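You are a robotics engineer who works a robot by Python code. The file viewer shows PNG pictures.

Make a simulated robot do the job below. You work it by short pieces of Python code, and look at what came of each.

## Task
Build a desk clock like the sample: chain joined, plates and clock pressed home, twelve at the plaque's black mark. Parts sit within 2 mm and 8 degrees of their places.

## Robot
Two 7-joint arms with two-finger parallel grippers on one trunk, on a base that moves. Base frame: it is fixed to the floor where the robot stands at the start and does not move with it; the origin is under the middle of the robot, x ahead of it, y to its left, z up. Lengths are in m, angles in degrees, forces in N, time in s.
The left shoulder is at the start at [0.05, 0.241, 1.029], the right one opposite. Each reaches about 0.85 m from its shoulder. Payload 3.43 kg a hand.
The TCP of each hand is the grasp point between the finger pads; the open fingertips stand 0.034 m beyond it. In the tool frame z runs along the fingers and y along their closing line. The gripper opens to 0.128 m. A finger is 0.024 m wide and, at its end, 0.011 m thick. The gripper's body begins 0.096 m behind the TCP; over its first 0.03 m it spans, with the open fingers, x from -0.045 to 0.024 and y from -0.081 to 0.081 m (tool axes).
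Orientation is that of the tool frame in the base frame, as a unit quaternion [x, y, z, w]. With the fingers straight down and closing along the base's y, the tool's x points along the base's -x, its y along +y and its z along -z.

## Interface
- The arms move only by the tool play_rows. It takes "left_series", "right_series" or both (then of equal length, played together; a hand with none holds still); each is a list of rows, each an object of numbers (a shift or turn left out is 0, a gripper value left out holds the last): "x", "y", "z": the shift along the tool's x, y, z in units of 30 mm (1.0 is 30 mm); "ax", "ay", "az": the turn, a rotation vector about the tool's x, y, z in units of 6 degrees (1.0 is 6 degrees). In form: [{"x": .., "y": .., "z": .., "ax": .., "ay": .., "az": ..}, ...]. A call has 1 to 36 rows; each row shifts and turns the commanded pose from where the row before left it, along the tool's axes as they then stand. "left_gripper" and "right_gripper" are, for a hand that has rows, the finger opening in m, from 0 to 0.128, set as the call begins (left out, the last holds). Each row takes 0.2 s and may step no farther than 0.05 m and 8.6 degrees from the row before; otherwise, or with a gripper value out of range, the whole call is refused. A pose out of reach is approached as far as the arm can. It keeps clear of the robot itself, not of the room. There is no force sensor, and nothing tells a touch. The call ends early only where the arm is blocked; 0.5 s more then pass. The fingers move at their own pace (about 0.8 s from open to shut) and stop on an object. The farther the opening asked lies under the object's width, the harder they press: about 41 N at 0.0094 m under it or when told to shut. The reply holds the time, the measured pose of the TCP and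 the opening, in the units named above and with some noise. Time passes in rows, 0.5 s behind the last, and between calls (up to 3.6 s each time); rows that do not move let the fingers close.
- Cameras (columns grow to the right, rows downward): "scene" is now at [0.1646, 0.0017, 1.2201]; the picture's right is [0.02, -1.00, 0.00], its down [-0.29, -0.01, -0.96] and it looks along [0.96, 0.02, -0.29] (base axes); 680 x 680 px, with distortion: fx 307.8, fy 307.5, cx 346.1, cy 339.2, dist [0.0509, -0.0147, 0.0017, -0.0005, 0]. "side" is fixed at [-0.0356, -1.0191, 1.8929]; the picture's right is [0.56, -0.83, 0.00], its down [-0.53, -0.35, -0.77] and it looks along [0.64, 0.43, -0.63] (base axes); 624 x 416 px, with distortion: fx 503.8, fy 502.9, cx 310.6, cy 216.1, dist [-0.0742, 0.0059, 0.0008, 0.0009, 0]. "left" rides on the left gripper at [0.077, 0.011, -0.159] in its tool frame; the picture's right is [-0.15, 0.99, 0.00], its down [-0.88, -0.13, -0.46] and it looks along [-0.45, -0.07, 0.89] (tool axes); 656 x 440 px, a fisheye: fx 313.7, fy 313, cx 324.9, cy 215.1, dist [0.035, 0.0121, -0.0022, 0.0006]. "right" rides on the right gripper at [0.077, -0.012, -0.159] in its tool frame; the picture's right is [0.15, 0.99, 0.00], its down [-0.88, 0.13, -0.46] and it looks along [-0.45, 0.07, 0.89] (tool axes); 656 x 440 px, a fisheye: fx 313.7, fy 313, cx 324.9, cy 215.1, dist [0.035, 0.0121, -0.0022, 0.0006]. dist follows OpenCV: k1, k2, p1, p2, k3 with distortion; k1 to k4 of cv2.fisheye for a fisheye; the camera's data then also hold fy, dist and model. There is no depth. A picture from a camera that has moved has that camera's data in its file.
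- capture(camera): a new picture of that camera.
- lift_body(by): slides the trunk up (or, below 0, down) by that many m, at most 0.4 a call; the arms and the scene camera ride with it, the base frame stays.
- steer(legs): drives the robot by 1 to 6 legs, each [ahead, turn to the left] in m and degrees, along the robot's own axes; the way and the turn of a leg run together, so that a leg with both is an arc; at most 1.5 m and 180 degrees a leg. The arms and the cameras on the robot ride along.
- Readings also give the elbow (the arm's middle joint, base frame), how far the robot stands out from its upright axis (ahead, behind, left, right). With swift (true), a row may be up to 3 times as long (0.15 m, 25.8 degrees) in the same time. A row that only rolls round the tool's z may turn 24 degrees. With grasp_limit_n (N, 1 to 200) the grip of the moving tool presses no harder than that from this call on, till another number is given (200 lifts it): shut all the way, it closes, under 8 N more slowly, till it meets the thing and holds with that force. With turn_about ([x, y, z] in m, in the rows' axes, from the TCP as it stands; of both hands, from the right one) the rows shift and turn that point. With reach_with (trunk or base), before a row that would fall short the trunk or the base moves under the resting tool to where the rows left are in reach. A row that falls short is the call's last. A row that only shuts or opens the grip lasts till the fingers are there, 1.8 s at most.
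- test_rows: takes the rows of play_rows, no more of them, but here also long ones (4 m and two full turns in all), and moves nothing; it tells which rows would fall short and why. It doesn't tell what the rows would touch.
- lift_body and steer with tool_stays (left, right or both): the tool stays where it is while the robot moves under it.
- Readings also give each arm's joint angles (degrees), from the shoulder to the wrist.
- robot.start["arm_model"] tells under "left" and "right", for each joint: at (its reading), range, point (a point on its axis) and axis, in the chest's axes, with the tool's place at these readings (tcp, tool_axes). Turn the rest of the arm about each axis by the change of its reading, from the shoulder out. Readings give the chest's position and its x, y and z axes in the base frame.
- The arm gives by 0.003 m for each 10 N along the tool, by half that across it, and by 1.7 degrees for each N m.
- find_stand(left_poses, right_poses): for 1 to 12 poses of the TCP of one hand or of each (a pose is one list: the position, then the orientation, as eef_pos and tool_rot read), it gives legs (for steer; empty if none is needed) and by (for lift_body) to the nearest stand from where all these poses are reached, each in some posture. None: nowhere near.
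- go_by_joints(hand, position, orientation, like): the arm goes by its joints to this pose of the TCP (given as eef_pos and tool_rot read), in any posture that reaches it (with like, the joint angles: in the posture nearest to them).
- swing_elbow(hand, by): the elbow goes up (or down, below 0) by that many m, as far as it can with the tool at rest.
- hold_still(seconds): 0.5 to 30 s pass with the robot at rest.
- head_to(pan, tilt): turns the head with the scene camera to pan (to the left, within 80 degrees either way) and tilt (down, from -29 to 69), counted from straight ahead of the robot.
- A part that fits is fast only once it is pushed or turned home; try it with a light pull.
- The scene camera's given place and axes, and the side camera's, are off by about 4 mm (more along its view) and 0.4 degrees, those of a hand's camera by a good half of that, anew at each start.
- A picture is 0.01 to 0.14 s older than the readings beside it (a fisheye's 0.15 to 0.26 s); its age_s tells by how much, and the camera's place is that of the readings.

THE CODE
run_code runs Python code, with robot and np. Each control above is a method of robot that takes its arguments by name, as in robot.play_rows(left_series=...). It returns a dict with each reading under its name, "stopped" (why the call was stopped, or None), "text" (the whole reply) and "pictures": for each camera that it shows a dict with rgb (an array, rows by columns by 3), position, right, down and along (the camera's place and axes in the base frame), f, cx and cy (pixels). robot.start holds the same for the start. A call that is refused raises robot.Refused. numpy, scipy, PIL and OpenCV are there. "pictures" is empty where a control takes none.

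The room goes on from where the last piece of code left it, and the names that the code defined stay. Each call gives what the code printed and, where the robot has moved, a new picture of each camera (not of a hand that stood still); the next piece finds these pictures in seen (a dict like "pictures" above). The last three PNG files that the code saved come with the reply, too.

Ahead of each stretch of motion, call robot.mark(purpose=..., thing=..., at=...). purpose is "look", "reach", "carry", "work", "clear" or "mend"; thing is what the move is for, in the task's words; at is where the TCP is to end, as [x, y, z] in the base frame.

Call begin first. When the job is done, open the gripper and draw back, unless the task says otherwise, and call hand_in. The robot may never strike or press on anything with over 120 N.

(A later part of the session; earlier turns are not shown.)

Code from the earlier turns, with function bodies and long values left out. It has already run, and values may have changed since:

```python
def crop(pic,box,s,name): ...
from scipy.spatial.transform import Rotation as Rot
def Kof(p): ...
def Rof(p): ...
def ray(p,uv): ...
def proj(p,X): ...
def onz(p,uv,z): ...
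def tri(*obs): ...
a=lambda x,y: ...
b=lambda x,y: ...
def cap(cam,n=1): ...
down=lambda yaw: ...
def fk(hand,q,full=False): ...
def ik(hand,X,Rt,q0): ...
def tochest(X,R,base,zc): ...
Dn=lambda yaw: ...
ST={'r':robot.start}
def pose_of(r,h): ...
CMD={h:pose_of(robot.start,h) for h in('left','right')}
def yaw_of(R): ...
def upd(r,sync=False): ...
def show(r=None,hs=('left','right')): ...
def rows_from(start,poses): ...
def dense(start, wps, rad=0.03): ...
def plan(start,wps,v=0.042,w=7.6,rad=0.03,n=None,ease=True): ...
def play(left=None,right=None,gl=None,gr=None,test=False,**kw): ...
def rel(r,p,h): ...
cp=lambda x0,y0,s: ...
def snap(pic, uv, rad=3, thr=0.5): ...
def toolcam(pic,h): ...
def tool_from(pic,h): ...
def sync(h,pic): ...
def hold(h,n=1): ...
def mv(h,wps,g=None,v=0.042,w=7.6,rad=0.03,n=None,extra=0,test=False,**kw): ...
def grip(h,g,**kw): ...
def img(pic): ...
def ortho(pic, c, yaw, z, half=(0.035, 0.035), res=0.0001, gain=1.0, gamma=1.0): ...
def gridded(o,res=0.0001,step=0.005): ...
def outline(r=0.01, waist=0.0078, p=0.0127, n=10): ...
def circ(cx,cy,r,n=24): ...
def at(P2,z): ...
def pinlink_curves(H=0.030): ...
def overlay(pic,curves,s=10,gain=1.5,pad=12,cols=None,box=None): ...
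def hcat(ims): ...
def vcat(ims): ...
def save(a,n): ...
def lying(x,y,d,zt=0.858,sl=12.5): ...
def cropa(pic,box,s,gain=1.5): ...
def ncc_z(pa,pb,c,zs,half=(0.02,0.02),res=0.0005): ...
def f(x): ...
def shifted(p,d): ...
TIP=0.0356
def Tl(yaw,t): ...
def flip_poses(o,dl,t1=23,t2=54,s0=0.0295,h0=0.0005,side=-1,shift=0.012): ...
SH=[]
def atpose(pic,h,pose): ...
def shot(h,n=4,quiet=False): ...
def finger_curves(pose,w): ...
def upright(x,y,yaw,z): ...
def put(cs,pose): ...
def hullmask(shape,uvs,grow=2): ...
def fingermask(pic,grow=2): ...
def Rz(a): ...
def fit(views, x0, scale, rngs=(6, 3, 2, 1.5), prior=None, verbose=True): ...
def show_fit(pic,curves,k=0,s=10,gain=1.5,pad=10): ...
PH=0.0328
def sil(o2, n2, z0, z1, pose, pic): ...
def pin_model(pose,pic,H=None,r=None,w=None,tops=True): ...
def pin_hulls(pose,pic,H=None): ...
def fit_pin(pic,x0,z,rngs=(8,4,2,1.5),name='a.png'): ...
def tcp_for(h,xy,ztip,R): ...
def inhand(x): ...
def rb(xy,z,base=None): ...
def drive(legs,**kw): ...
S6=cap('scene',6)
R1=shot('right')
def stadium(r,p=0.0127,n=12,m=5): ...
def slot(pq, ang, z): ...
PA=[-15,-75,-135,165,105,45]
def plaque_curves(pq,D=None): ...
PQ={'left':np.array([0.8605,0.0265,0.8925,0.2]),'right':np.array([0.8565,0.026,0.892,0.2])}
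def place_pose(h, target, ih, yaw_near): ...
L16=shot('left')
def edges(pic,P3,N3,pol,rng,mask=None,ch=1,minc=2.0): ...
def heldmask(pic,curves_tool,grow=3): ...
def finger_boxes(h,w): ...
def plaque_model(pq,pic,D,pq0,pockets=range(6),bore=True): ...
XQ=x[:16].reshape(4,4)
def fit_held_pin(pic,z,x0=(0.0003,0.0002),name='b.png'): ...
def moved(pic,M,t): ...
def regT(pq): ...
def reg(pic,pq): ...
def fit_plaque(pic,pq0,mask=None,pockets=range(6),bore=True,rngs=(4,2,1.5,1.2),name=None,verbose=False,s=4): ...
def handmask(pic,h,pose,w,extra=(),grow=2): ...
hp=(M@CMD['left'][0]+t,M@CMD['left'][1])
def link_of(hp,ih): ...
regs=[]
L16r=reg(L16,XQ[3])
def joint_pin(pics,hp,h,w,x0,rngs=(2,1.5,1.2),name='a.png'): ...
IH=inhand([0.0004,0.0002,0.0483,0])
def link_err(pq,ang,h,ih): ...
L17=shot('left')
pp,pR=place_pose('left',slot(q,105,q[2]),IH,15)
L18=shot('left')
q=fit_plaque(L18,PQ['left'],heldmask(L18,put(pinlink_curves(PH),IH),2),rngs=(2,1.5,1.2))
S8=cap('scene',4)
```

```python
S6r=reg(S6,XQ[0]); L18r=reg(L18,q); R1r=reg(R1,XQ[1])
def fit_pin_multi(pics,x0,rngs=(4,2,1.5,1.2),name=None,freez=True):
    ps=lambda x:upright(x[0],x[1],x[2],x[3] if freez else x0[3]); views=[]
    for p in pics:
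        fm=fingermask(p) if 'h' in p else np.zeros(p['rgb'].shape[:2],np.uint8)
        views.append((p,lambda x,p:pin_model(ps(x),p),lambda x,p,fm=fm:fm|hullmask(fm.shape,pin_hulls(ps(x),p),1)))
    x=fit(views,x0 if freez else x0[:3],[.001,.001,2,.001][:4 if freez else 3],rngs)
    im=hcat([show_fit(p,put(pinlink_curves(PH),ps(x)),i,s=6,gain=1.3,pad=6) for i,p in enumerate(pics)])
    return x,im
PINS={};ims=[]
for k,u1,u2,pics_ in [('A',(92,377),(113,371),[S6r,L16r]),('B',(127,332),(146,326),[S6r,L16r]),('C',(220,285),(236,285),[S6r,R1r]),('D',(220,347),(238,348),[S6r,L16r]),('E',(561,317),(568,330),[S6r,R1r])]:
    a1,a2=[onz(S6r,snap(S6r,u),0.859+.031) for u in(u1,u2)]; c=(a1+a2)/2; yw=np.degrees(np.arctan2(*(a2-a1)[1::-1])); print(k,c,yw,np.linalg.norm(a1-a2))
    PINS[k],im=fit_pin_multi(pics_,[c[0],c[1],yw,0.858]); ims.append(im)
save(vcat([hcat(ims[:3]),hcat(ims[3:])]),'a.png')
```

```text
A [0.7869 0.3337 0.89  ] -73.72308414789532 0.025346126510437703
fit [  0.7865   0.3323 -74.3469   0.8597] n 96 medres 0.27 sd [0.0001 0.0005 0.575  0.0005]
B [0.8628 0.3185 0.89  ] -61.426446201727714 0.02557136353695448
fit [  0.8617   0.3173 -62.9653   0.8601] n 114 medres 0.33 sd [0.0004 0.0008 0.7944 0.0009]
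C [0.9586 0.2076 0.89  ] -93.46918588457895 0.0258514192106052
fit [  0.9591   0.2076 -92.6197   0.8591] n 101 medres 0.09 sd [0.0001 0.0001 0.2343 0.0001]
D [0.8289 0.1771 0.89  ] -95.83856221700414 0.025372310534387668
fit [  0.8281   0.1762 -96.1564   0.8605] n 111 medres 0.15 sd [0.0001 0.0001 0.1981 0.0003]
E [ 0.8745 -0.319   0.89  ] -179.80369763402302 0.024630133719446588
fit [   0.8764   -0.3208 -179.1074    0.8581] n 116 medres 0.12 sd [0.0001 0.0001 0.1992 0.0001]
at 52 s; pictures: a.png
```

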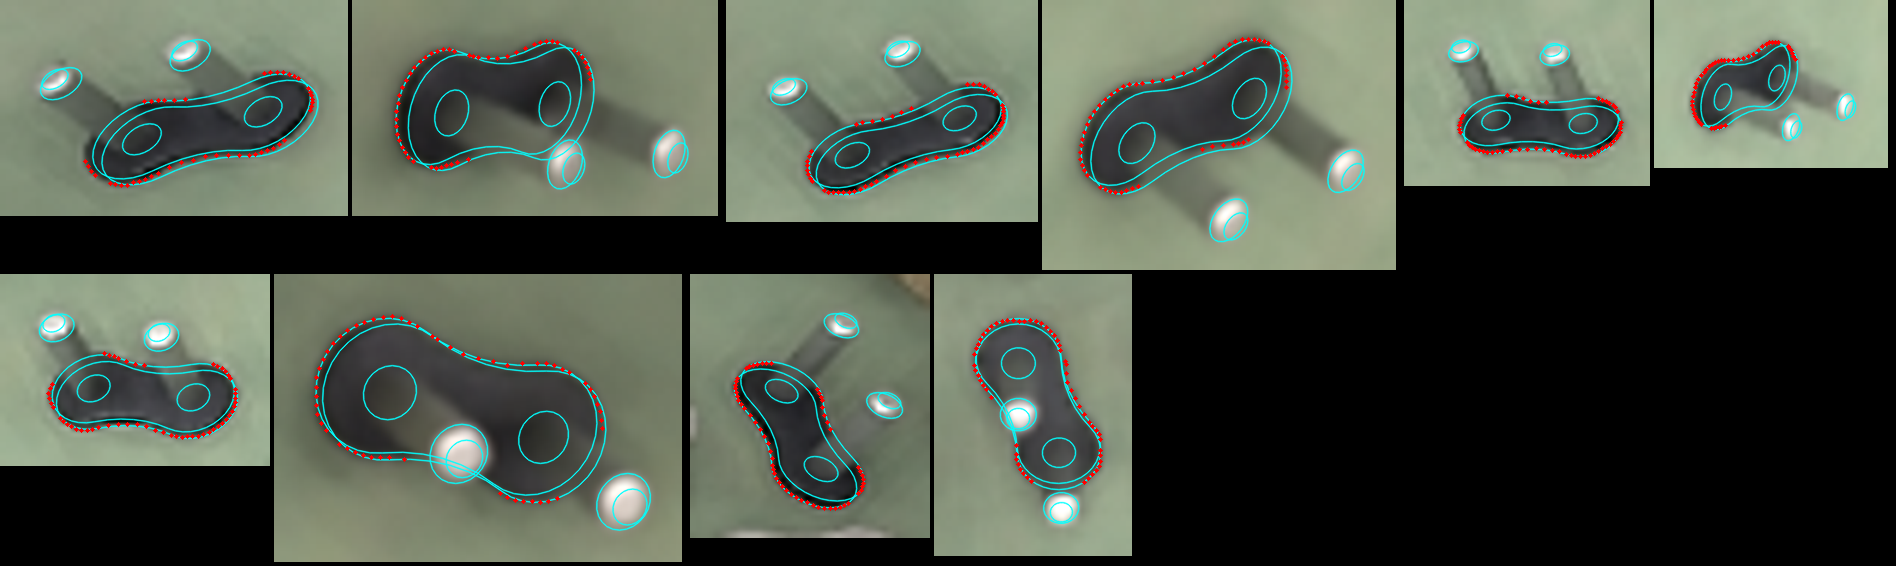

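```python
ZTB=0.8595   # bench in the plaque's frame
OFF={'left':np.array([0.002,0.0003,0.001]),'right':np.array([0.0003,0.0003,-0.0015])}
GK={'left':'gl','right':'gr'}
def near_yaw(a,ref): return ref+((a-ref+90)%180-90)
def release_and_go(h,wps,g,up=0.035,v=0.042,wait=2,extra=2):
    # open, rise straight, and flow on through wps
    p0,R0=CMD[h]
    robot.mark(purpose='clear',thing='placed part',at=list(p0+[0,0,up]))
    grip(h,g)
def approach(h,xy,yaw,ztip,thing,up=0.035,over=0.025,g=None,first=None,extra=2,w=7.8):
    p0,R0=CMD[h]; R=Dn(yaw); pre=tcp_for(h,xy,ztip,R)
    robot.mark(purpose='reach',thing=thing,at=[float(v) for v in pre])
    wps=[(p0+[0,0,up],R0)] if up else []
    zmid=max(p0[2]+up,pre[2]+over)
    wps+=[(np.r_[pre[:2],zmid],R),(pre,R)]
    p_=plan(CMD[h],wps,w=w,rad=0.02); p_+=[p_[-1]]*extra
    r=robot.test_rows(**{h+'_series':rows_from(CMD[h],p_[:36])})
    if 'every row is in reach' not in r['text']: print(r['text']); raise Exception('reach')
    return play(**{h:p_,GK[h]:g})
def letgo(h,g,thing):
    robot.mark(purpose='clear',thing=thing,at=[float(v) for v in CMD[h][0]+[0,0,0.035]]); return grip(h,g)
letgo('left',0.024,'pin link')
k='B'; c=PINS[k][:2]+OFF['left'][:2]
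approach('left',c,PINS[k][2],ZTB+OFF['left'][2]+PH+0.008,'pin link'); Lp=shot('left')
x=fit_pin(Lp,[c[0],c[1],PINS[k][2]],ZTB+OFF['left'][2],rngs=(6,3,2,1.5))
q=fit_plaque(Lp,PQ['left']+[0,0,0,0],fingermask(Lp,3)|hullmask((440,656),[proj(Lp,np.vstack(put(pinlink_curves(PH),slot(PQ['left'],105,PQ['left'][2]-.003))))],2),pockets=[0,1,2,3,5],name='b.png',verbose=True)
```

```text
shot 15 cmd [0.8633 0.3178 0.9369] cam-cmd [ 0.3 -2.2 -2.1] [0.07 0.32 0.09] read-cmd [ 1.  -0.8 -2.4] [0.02 0.26 0.04] grip 0.0243
fit [  0.8632   0.3171 -61.984 ] n 63 medres 0.15 sd [0.0001 0.0001 0.1837]
numpy/_core/fromnumeric.py:3860: RuntimeWarning: Mean of empty slice.
  return _methods._mean(a, axis=axis, dtype=dtype,
numpy/_core/_methods.py:144: RuntimeWarning: invalid value encountered in scalar divide
  ret = ret.dtype.type(ret / rcount)
fit [0.8599 0.0273 0.8927 0.0002] n 0 medres nan sd [nan nan nan nan]
at 56 s; pictures: scene, left, side, a.png, b.png
```

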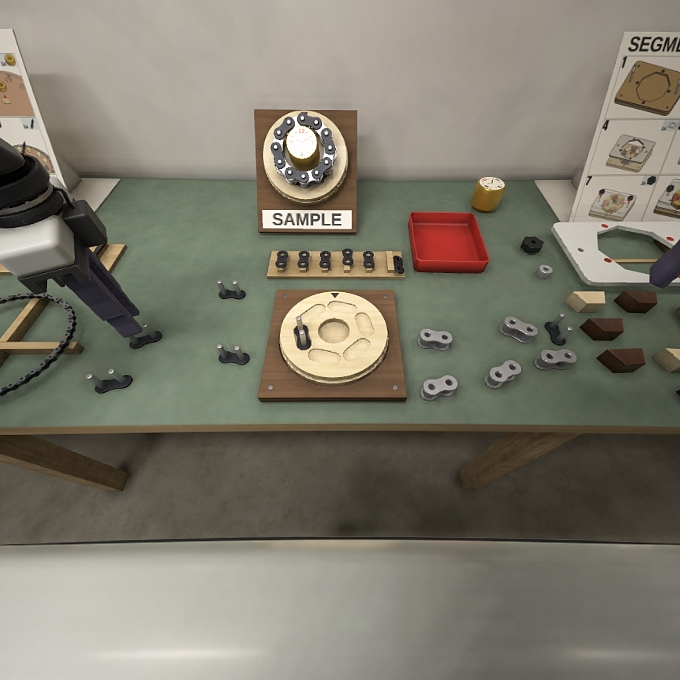

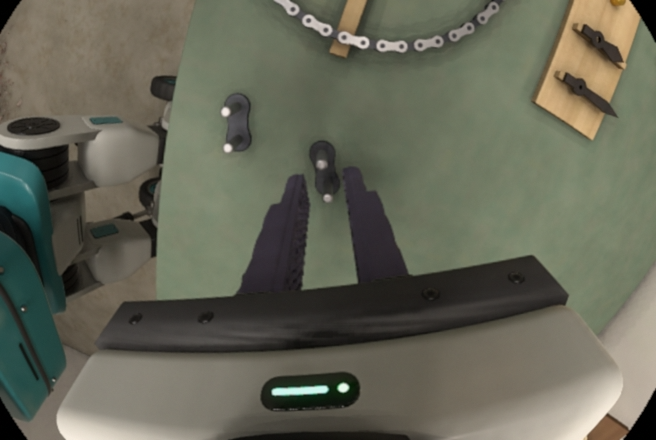

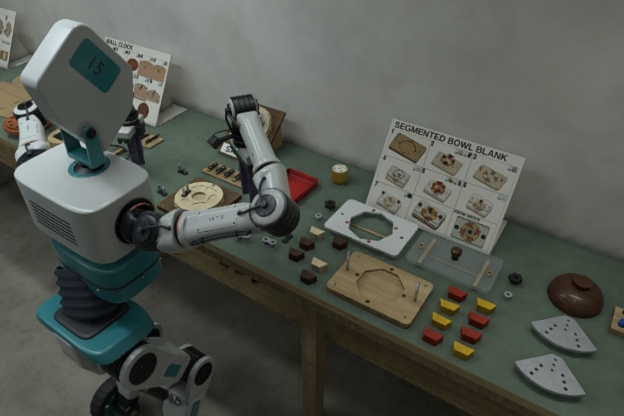

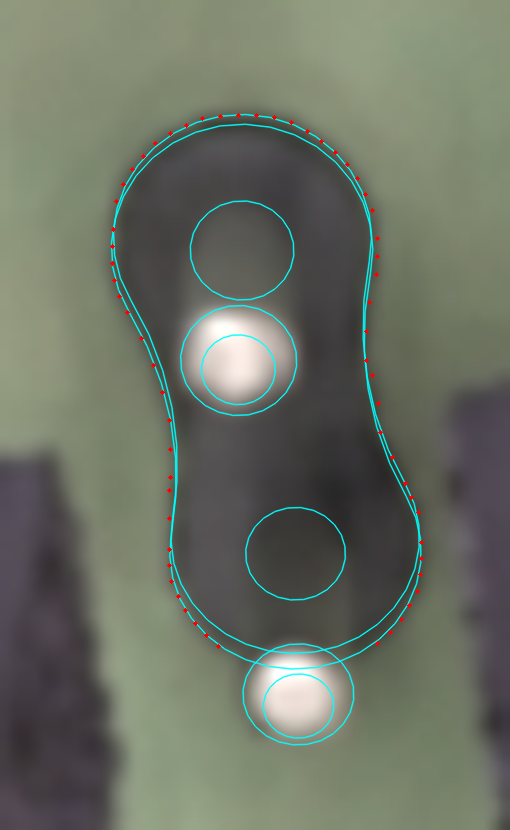

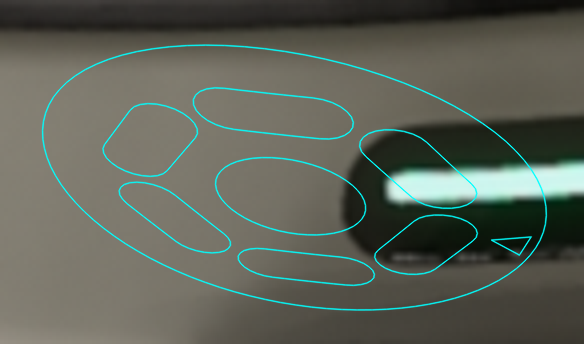

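```python
PLACED=[105]
def grasp(h,x,ztip,g,thing,v=0.014,gopen=None):
    R=Dn(x[2]); gp=tcp_for(h,x,ztip,R); robot.mark(purpose='reach',thing=thing,at=[float(v_) for v_ in gp])
    p0=CMD[h][0]
    mv(h,[(np.r_[gp[:2],p0[2]-0.004],R),(gp,R)],v=v,rad=0.003,g=gopen)
    r=grip(h,g); print('grip',r[h+'_grip_width']); return r[h+'_grip_width']
def carry(h,pp,pR,hover,thing,zc,extra=2,w=7.8,up=0.03):
    p0,R0=CMD[h]; robot.mark(purpose='carry',thing=thing,at=[float(v) for v in pp])
    p_=plan(CMD[h],[(np.r_[p0[:2],max(zc,p0[2]+up)],R0),(np.r_[pp[:2],zc],pR),(pp+[0,0,hover],pR)],w=w,rad=0.022,v=0.04); p_+=[p_[-1]]*extra
    r=robot.test_rows(**{h+'_series':rows_from(CMD[h],p_[:36])})
    if 'every row is in reach' not in r['text']: print(r['text']); raise Exception('reach')
    return play(**{h:p_})
def ring_mask(pic,pq,grow=2):
    uv=[]
    for a_ in PLACED:
        ps=slot(pq,a_,pq[2]-.0027); uv+=pin_hulls(ps,pic)+[proj(pic,put([at(stadium(.011)[0],.003)],ps)[0])]
    return hullmask(pic['rgb'].shape[:2],uv,grow)
def free_pockets(): return [i for i,a_ in enumerate(PA) if a_ not in PLACED]
def measure_pin_hover(h,ang,ih,others=('scene','right')):
    Lh=shot(h); m=heldmask(Lh,put(pinlink_curves(PH),ih),2)|ring_mask(Lh,PQ[h])
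    q=fit_plaque(Lh,PQ[h],m,free_pockets(),name='a.png',verbose=True); M,t=regT(q); hp=(M@CMD[h][0]+t,M@CMD[h][1]); pics=[reg(Lh,q)]
    for o_ in others:
        p=cap('scene',6) if o_=='scene' else shot(o_,6,True); q0=PQ[o_]; pr=reg(p,q0)
        m=handmask(pr,h,hp,0.0064,[np.vstack(put(pinlink_curves(PH),link_of(hp,ih)))],3)|ring_mask(p,q0)
        qq=fit_plaque(p,q0,m,free_pockets(),verbose=True); pics.append(reg(p,qq))
    xi=joint_pin(pics,hp,h,0.0064,ih[0],name='b.png'); ih=inhand(list(xi)+[0]); link_err(q,ang,h,ih); PQ[h]=q
    return ih,pics
PQ['scene']=XQ[0].copy(); PQ['right']=XQ[1].copy()
grasp('left',x,ZTB+OFF['left'][2]+0.013,0.002,'pin link')
IH=inhand([0.0003,0.0002,TIP+0.013,0])
pp,pR=place_pose('left',slot(PQ['left'],45,PQ['left'][2]),IH,-45)
carry('left',pp,pR,0.005,'pin link into its pocket',pp[2]+0.05)
IH,pics=measure_pin_hover('left',45,IH)
```

```text
grip 0.0065
shot 16 cmd [0.8935 0.0605 0.9463] cam-cmd [ 3.1 -2.2 -1. ] [-0.09  0.01  0.1 ] read-cmd [ 3.   0.1 -1.2] [-0.   -0.   -0.03] grip 0.0062
fit [ 0.8587  0.0276  0.8914 -0.3414] n 212 medres 0.18 sd [0.     0.0001 0.0001 0.0717]
fit [0.8593 0.0266 0.8914 0.2212] n 293 medres 0.15 sd [0.0001 0.0001 0.0002 0.0834]
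fit [0.8585 0.0273 0.8901 0.4208] n 275 medres 0.12 sd [0.0001 0.0001 0.0001 0.0598]
fit [-0.0008  0.0001  0.0492] n 115 medres 0.14 sd [0.0001 0.0001 0.0001]
  link vs place: along -1.97, inward -0.54, up 5.77 mm, turn 0.34
at 60 s; pictures: scene, left, side, a.png, b.png
```

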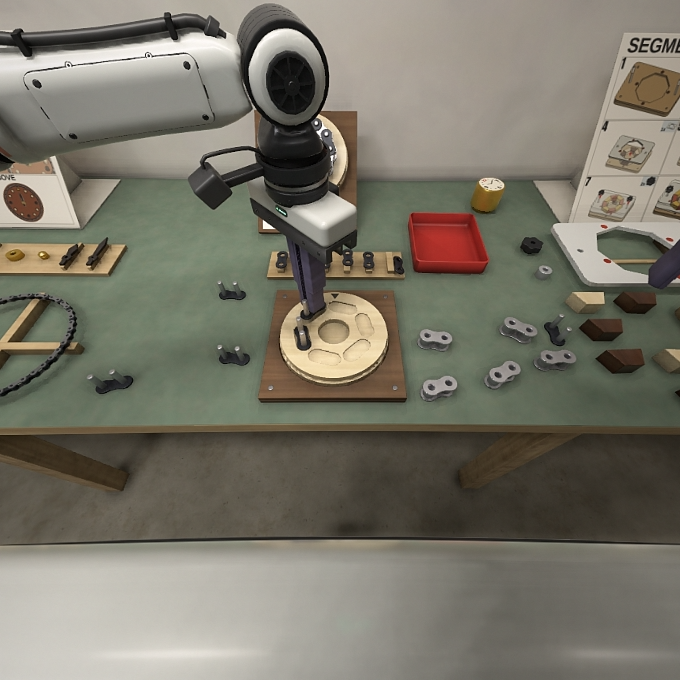

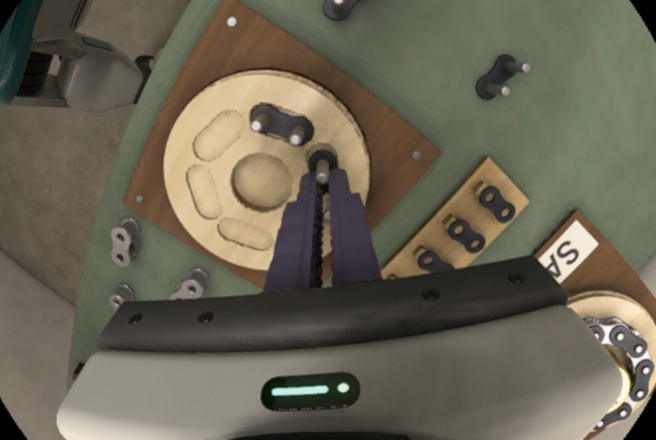

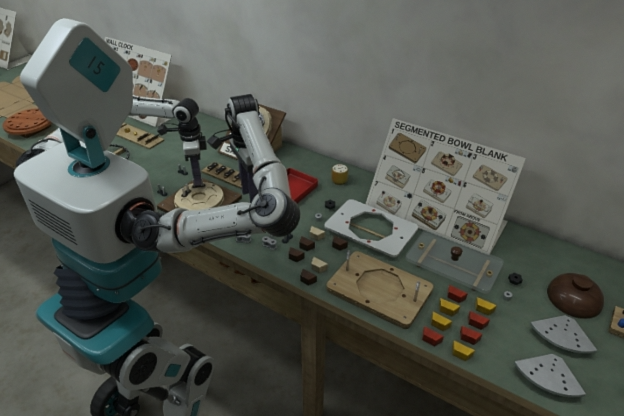

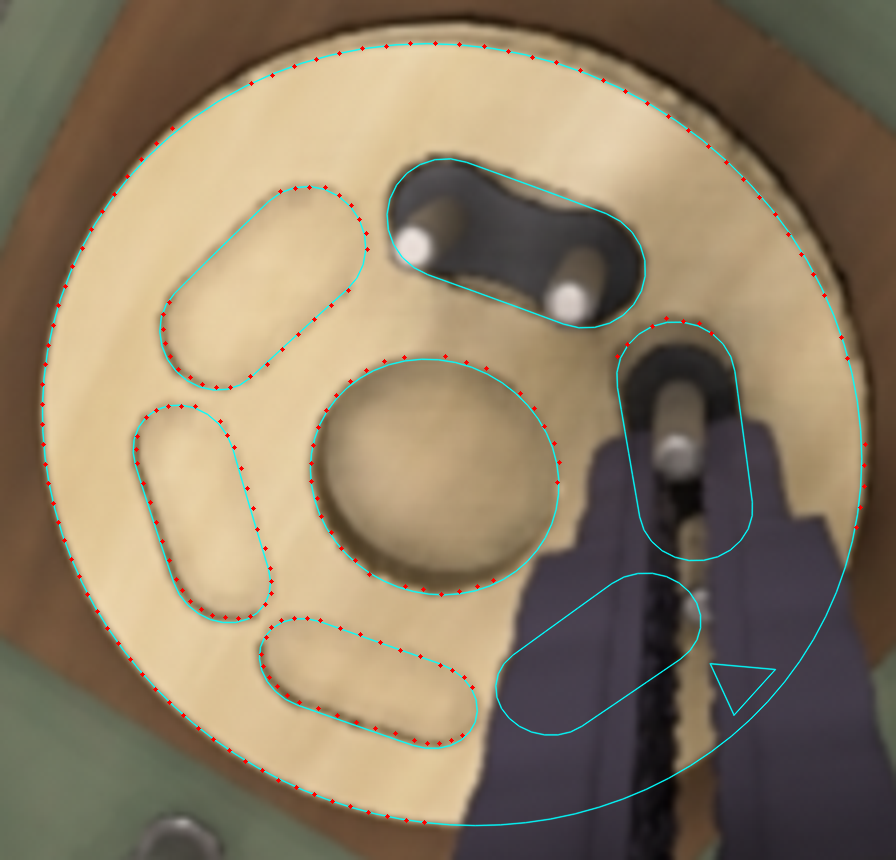

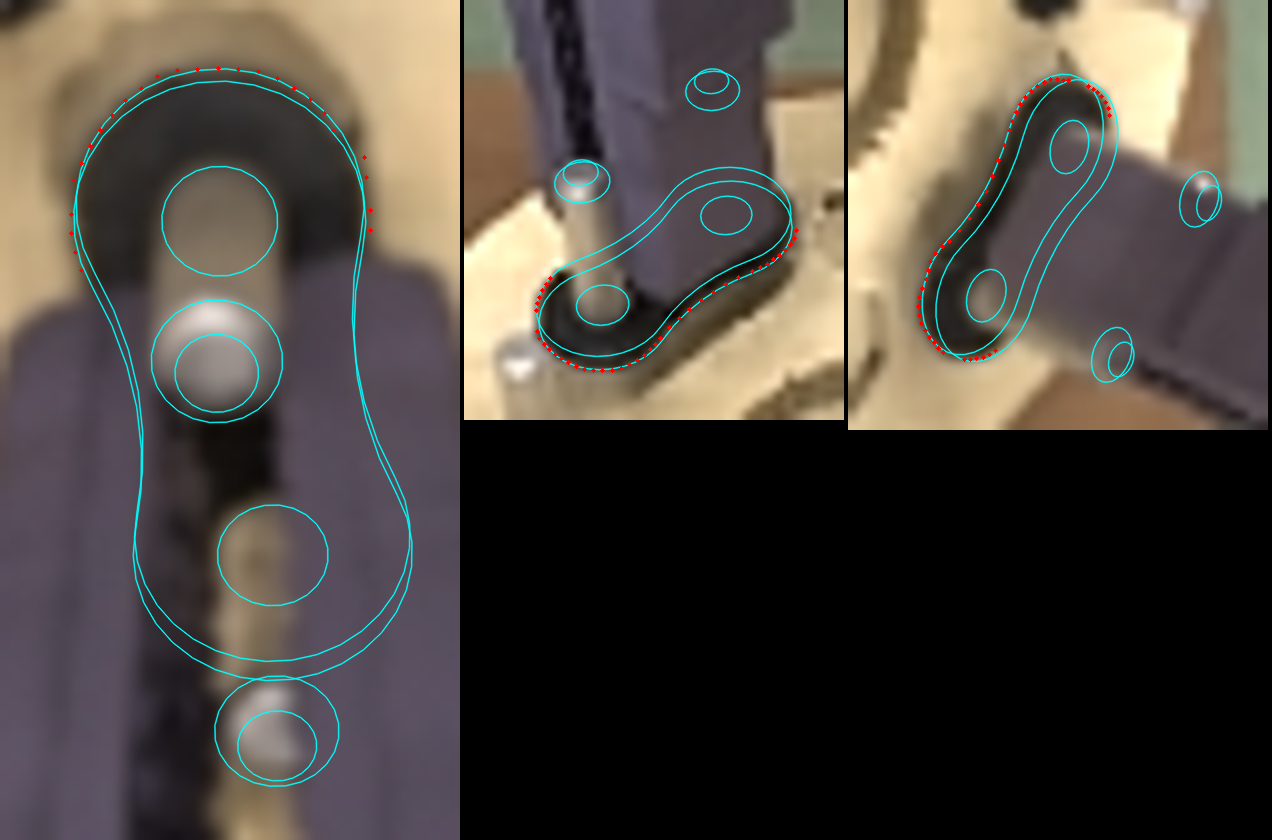

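```python
def seat_pin(h,ang,ih,depth=0.0036):
    q=PQ[h]; pp,pR=place_pose(h,slot(q,ang,q[2]),ih,yaw_of(CMD[h][1]))
    z=CMD[h][0][2]-pp[2]
    play(**{h:[(pp+[0,0,dz],pR) for dz in(min(z-0.001,0.004),0.0018,-0.001,-depth,-depth,-depth)]})
    Lh=shot(h); m=heldmask(Lh,put(pinlink_curves(PH),ih),2)|ring_mask(Lh,q)
    q2=fit_plaque(Lh,q,m,free_pockets(),rngs=(3,2,1.5,1.2)); print('  plaque shift',(q2-q)*[1000,1000,1000,1]); d,a_=link_err(q2,ang,h,ih)
    Sx=cap('scene',4); u=proj(Sx,slot(PQ['scene'],ang,.892)[0])
    save(hcat([overlay(toolcam(Lh,h),put(pinlink_curves(PH),ih),s=8,gain=1.2),cropa(Sx,(int(u[0]-25),int(u[1]-28),int(u[0]+25),int(u[1]+20)),12,1.2)]),'a.png')
    return d
d=seat_pin('left',45,IH)
```

```text
shot 18 cmd [0.8918 0.0615 0.937 ] cam-cmd [ 2.3 -0.5 -0.3] [-0.13  0.02 -0.09] read-cmd [ 1.1 -0.5 -0.1] [-0.11  0.04 -0.2 ] grip 0.0062
  plaque shift [ 0.8061 -0.6526 -1.0572  0.3784]
  link vs place: along 0.72, inward 0.11, up -2.54 mm, turn -0.38
at 62 s; pictures: scene, left, side, a.png
```

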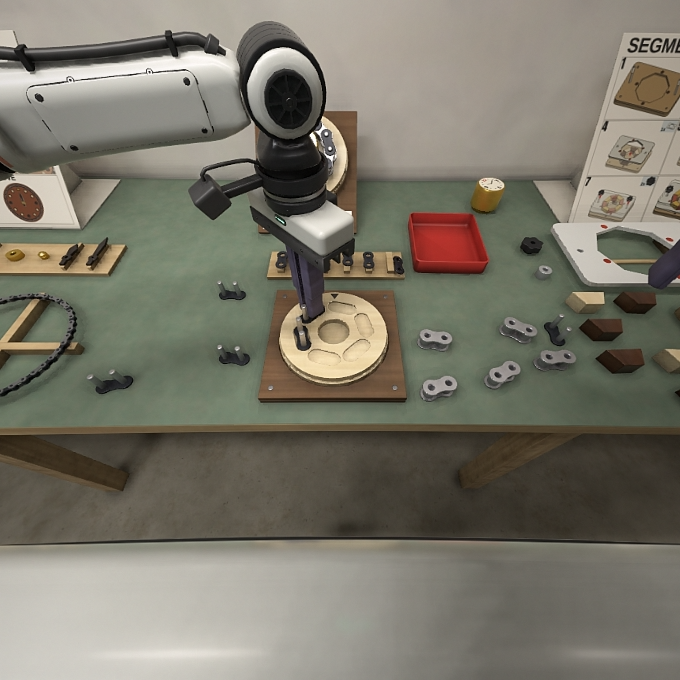

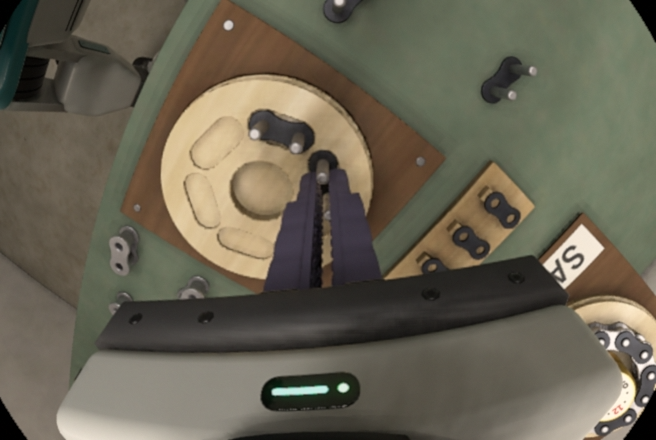

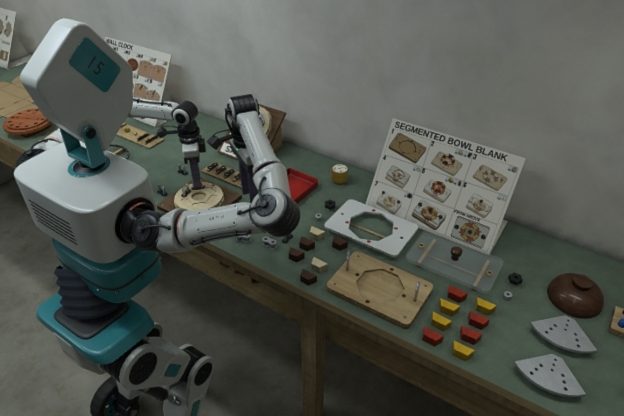

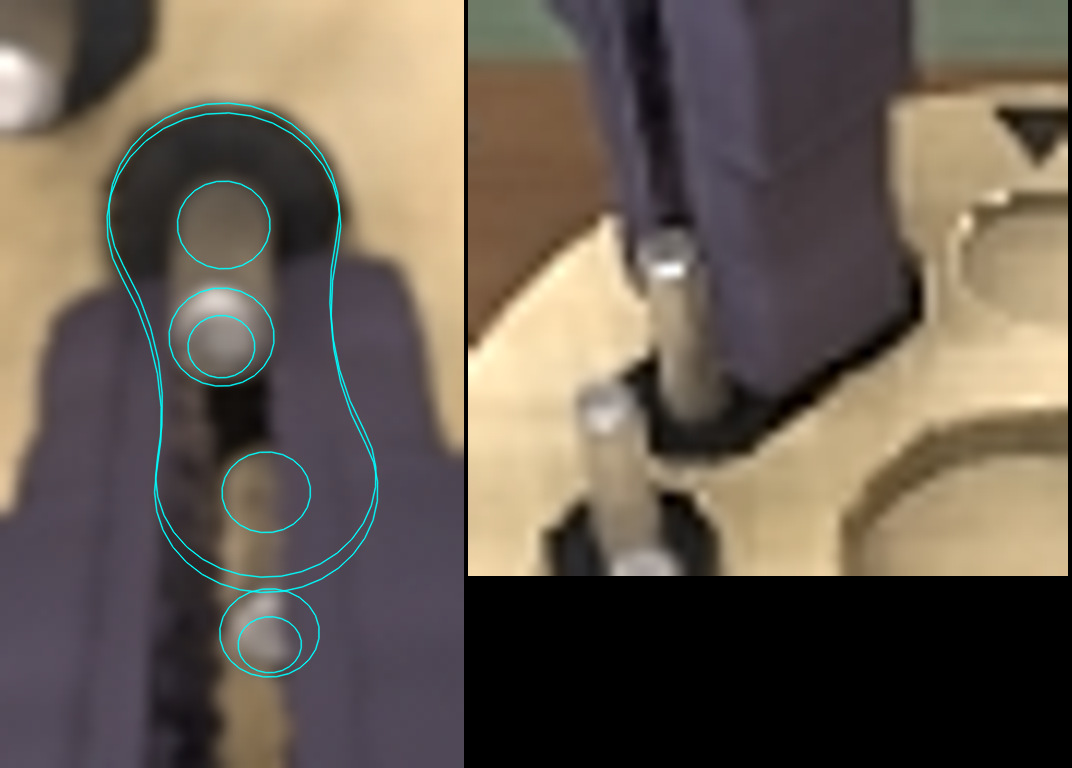

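```python
PLACED.append(45)
def next_pin(h,k,yref):
    c=PINS[k][:2]+OFF[h][:2]; yw=near_yaw(PINS[k][2],yref)
    approach(h,c,yw,ZTB+OFF[h][2]+PH+0.008,'pin link',extra=3); Lp=shot(h)
    return fit_pin(Lp,[c[0],c[1],yw],ZTB+OFF[h][2],rngs=(6,3,2,1.5),name='c.png')
letgo('left',0.024,'pin link')
OFF['left']=np.array([0.0015,-0.0005,0.0])
x=next_pin('left','A',-70)
```

```text
shot 19 cmd [0.7877 0.3321 0.9359] cam-cmd [ 2.6 -0.6 -2.9] [ 0.24  0.06 -0.06] read-cmd [ 2.5  1.5 -3.8] [ 0.18 -0.14 -0.06] grip 0.0242
fit [  0.7859   0.3305 -72.5073] n 62 medres 0.28 sd [0.0001 0.0001 0.5264]
at 65 s; pictures: scene, left, side, c.png
```

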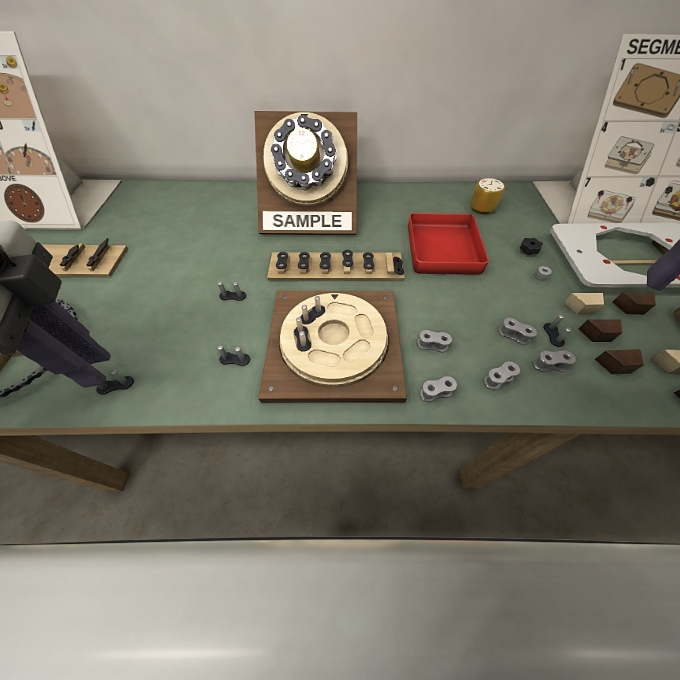

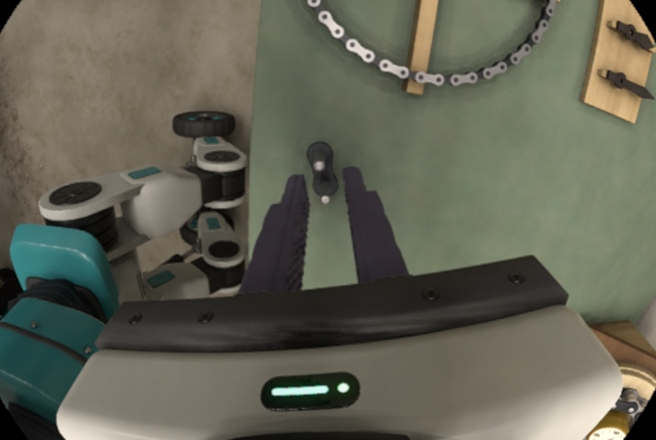

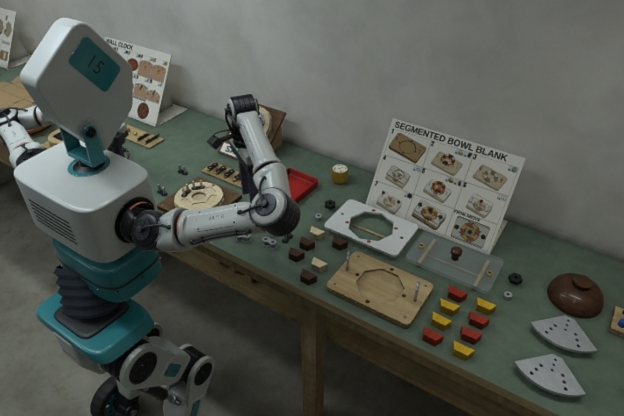

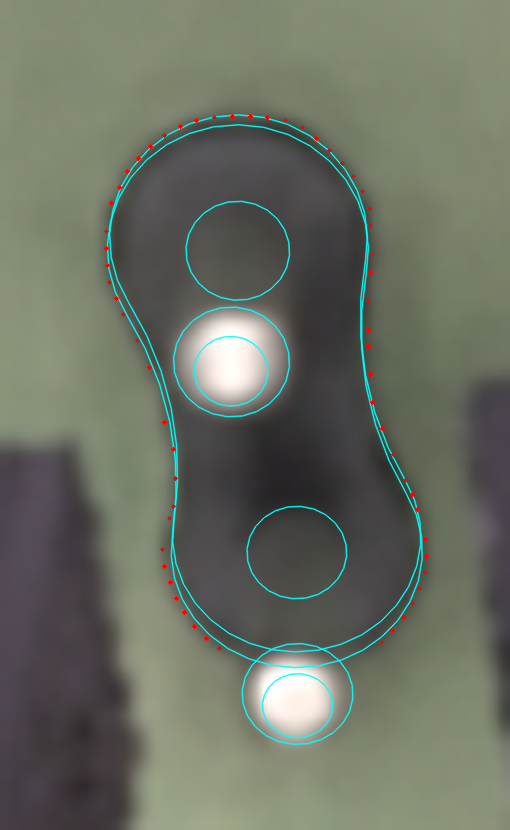

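```python
x=fit_pin(SH[-1],x,ZTB+0.002,rngs=(2,1.5),name=None)
grasp('left',x,ZTB+0.002+0.013,0.002,'pin link')
IH=inhand([0.0,0.0002,TIP+0.013,0])
PQ['left']=np.array([0.8594,0.0272,0.892,0.0])
pp,pR=place_pose('left',slot(PQ['left'],-135,PQ['left'][2]),IH,-45)
carry('left',pp,pR,0.005,'pin link into its pocket',pp[2]+0.05)
def quickq(h,curves):
    Lh=shot(h); m=heldmask(Lh,curves,2)|ring_mask(Lh,PQ[h]); q=fit_plaque(Lh,PQ[h],m,free_pockets()); print('  q',q); return q
quickq('left',put(pinlink_curves(PH),IH))
upd(robot.hold_still(seconds=0.8))
IH,pics=measure_pin_hover('left',-135,IH)
```

```text
fit [  0.7859   0.331  -72.7393] n 62 medres 0.16 sd [0.0001 0.0001 0.217 ]
grip 0.0064
shot 20 cmd [ 0.8257 -0.0065  0.9456] cam-cmd [ 0.7 -0.5 -2.2] [ 0.33 -0.    0.05] read-cmd [ 0.4 -1.3 -3.7] [ 0.21 -0.09 -0.03] grip 0.0064
  q [0.8605 0.0277 0.8925 0.3974]
shot 21 cmd [ 0.8257 -0.0065  0.9456] cam-cmd [ 0.6 -0.6 -2.3] [0.35 0.02 0.04] read-cmd [ 0.4 -1.4 -3.9] [ 0.21 -0.09 -0.03] grip 0.0064
fit [0.8605 0.0276 0.8928 0.4274] n 216 medres 0.24 sd [0.0001 0.0001 0.0001 0.0847]
fit [0.8591 0.027  0.8913 0.2823] n 168 medres 0.12 sd [0.0001 0.0001 0.0002 0.0858]
fit [0.8585 0.0281 0.89   0.619 ] n 212 medres 0.13 sd [0.0001 0.0001 0.0002 0.0924]
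fit [-0.0017  0.0001  0.0496] n 96 medres 0.19 sd [0.0001 0.0001 0.0002]
  link vs place: along 0.84, inward -1.18, up 3.21 mm, turn -0.43
at 71 s; pictures: scene, left, side, a.png, b.png
```

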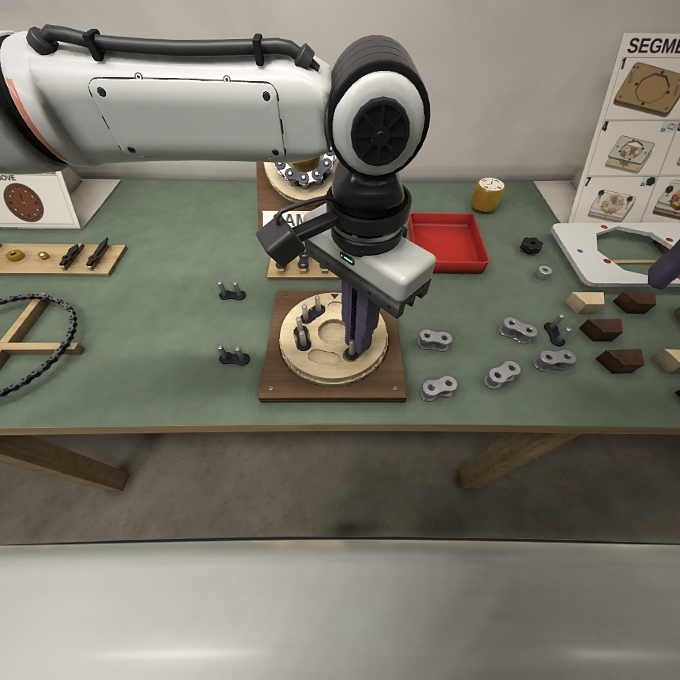

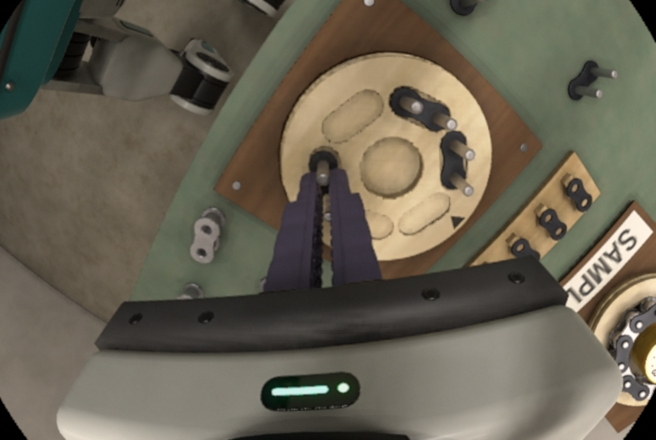

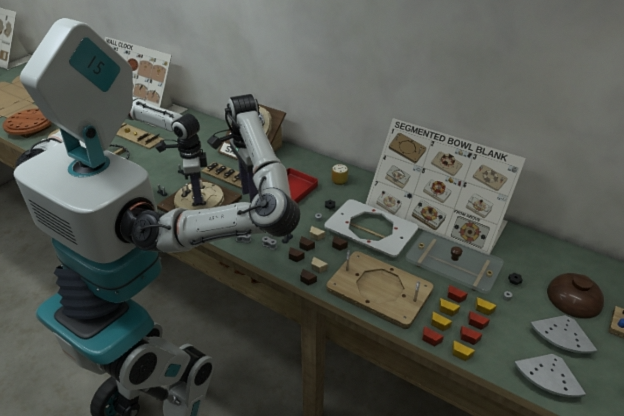

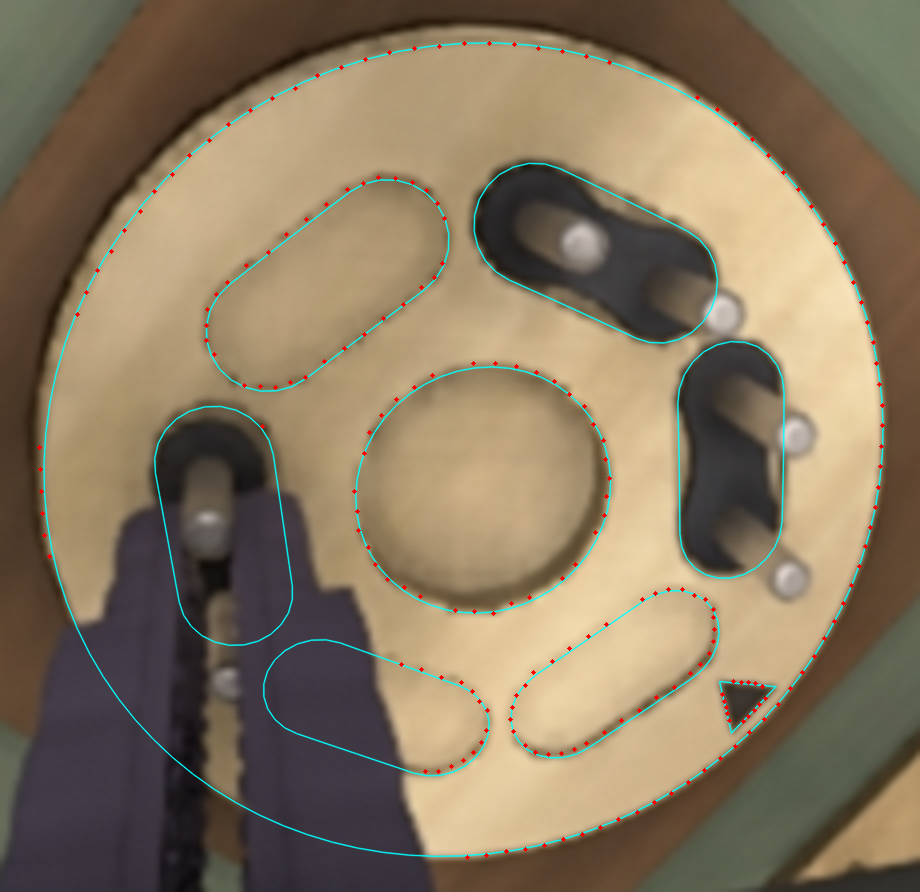

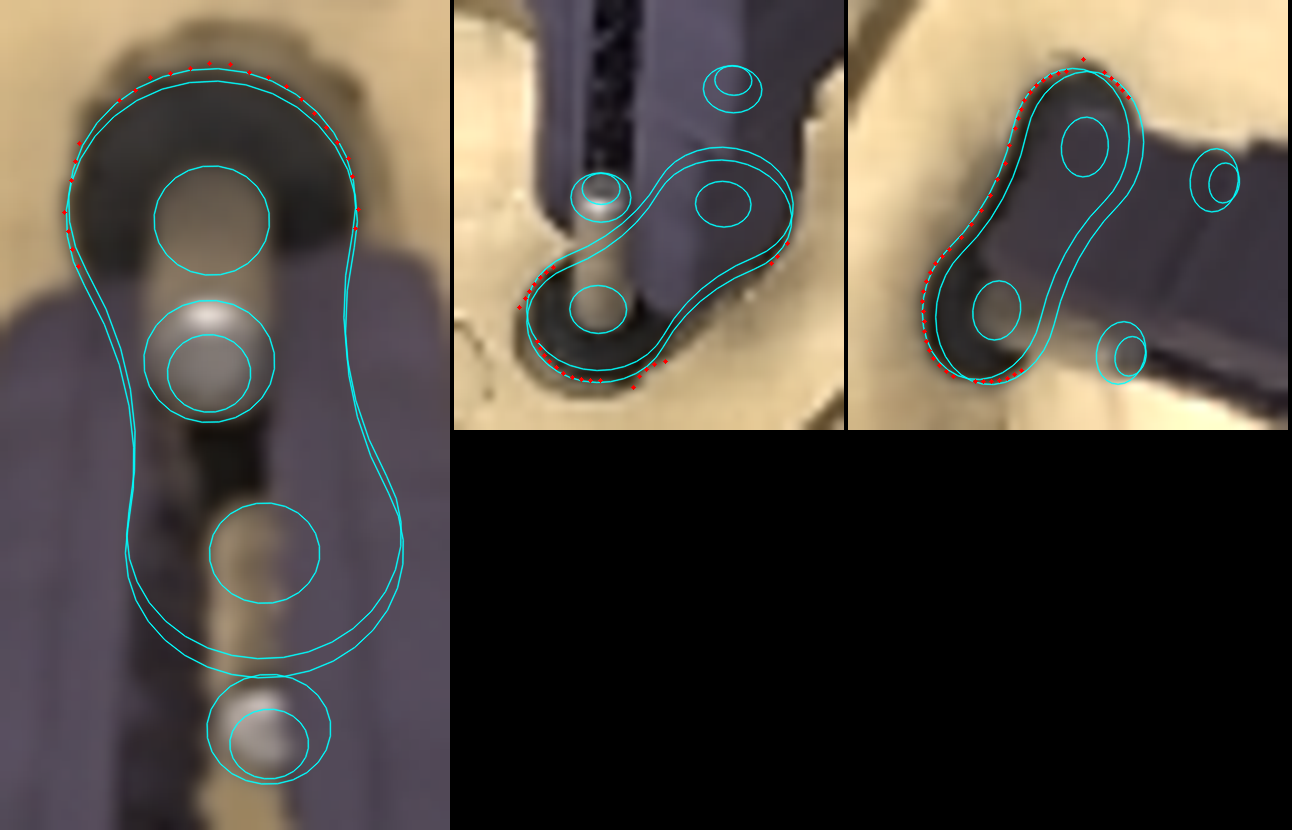

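```python
def shot(h,n=4,quiet=False):
    p=cap(h,n); c=tool_from(p,h); rd=pose_of(ST['r'],h); cm=(CMD[h][0].copy(),CMD[h][1].copy())
    q=atpose(p,h,(cm[0],c[1])); q.update(h=h,cmd=cm,pose=(cm[0],c[1]),camp=c,read=rd,grip=ST['r'][h+'_grip_width'],q=ST['r'][h+'_joint angles'],t=ST['r']['t'],chest=ST['r']['chest position']); SH.append(q)
    rv=lambda R:np.round(np.degrees(Rot.from_matrix(R@cm[1].T).as_rotvec()),2)
    if not quiet: print('shot',len(SH)-1,'cmd',cm[0],'cam-cmd',np.round((c[0]-cm[0])*1000,1),rv(c[1]),'read-cmd',np.round((rd[0]-cm[0])*1000,1),rv(rd[1]),'grip',q['grip'])
    return q
def err_to(pose,ih,target,pr=True):
    lk=link_of(pose,ih); d=target[1].T@(lk[0]-target[0])*1000
    a_=np.degrees(np.arctan2(*(target[1].T@lk[1][:,0])[1::-1])); a_=(a_+90)%180-90
    if pr: print('  part vs place: along %.2f, inward %.2f, up %.2f mm, turn %.2f; tilt'%(*d,a_),np.round(np.degrees(target[1].T@lk[1][:,2])[:2],2))
    return d,a_
def aligned(h,pose,ih,target,gain=1.0,gyaw=1.0):
    # commanded pose that would bring the part onto target, from the error measured at pose
    d,a_=err_to(pose,ih,target,False); p,R=CMD[h]; lk=link_of(CMD[h],ih)[0]; M=Rz(-a_*gyaw)
    return lk+M@(p-lk)-target[1]@(d*[gain,gain,1])/1000,M@R
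def check_pin(h,ang,ih):
    Lh=shot(h); m=heldmask(Lh,put(pinlink_curves(PH),ih),2)|ring_mask(Lh,PQ[h])
    q=fit_plaque(Lh,PQ[h],m,free_pockets(),rngs=(3,2,1.5,1.2)); print('  q',q); PQ[h]=q; tg=slot(q,ang,q[2])
    return Lh,tg,err_to(Lh['pose'],ih,tg)
def view_pin(h,Lh,ang,ih,name='a.png'):
    Sx=cap('scene',4); u=proj(Sx,slot(PQ['scene'],ang,.892)[0])
    save(hcat([overlay(toolcam(Lh,h),put(pinlink_curves(PH),ih),s=8,gain=1.2),cropa(Sx,(int(u[0]-25),int(u[1]-28),int(u[0]+25),int(u[1]+20)),12,1.2)]),name)
def lower(h,al,dzs): return play(**{h:[(al[0]+[0,0,dz],al[1]) for dz in dzs]})
def seat_pin(h,ang,ih,chk=None):
    Lh,tg,(d,a_)=chk or check_pin(h,ang,ih)
    if np.hypot(d[0],d[1])>0.6 or abs(a_)>0.8:
        al=aligned(h,Lh['pose'],ih,tg); lower(h,al,[(d[2]/1000+0.0014)/2,0.0014,0.0014,0.0014])
        Lh,tg,(d,a_)=check_pin(h,ang,ih)
    al=aligned(h,Lh['pose'],ih,tg,0.8); lower(h,al,[min(d[2]/2000,0.002),-0.0015,-0.0036,-0.0036,-0.0036])
    q=PQ[h].copy(); Lh,tg,(d,a_)=check_pin(h,ang,ih); PQ[h]=q; view_pin(h,Lh,ang,ih); return d
d=seat_pin('left',-135,IH)
```

```text
shot 23 cmd [ 0.8257 -0.0065  0.9456] cam-cmd [ 0.6 -0.6 -2.3] [0.35 0.02 0.04] read-cmd [ 0.4 -1.4 -3.9] [ 0.21 -0.09 -0.03] grip 0.0064
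  q [0.8604 0.0281 0.8929 0.3501]
  part vs place: along 1.05, inward -1.29, up 3.03 mm, turn -0.31; tilt [ 0.26 -0.24]
shot 24 cmd [ 0.8259 -0.0048  0.944 ] cam-cmd [ 0.7 -0.7 -2.7] [ 0.37  0.07 -0.3 ] read-cmd [ 1.3 -0.4 -3.4] [ 0.21 -0.09 -0.34] grip 0.0064
  q [0.86   0.0274 0.8928 0.3646]
  part vs place: along -0.23, inward 0.80, up 1.56 mm, turn -0.35; tilt [ 0.31 -0.21]
shot 25 cmd [ 0.8256 -0.0054  0.9388] cam-cmd [ 1.6 -1.3 -1.5] [ 0.15 -0.03 -0.1 ] read-cmd [ 1.   0.1 -2. ] [ 0.26  0.02 -0.23] grip 0.0064
  q [0.8597 0.0276 0.892  0.4766]
  part vs place: along 0.40, inward 0.10, up -2.86 mm, turn 0.09; tilt [ 0.08 -0.12]
at 73 s; pictures: scene, left, side, a.png
```

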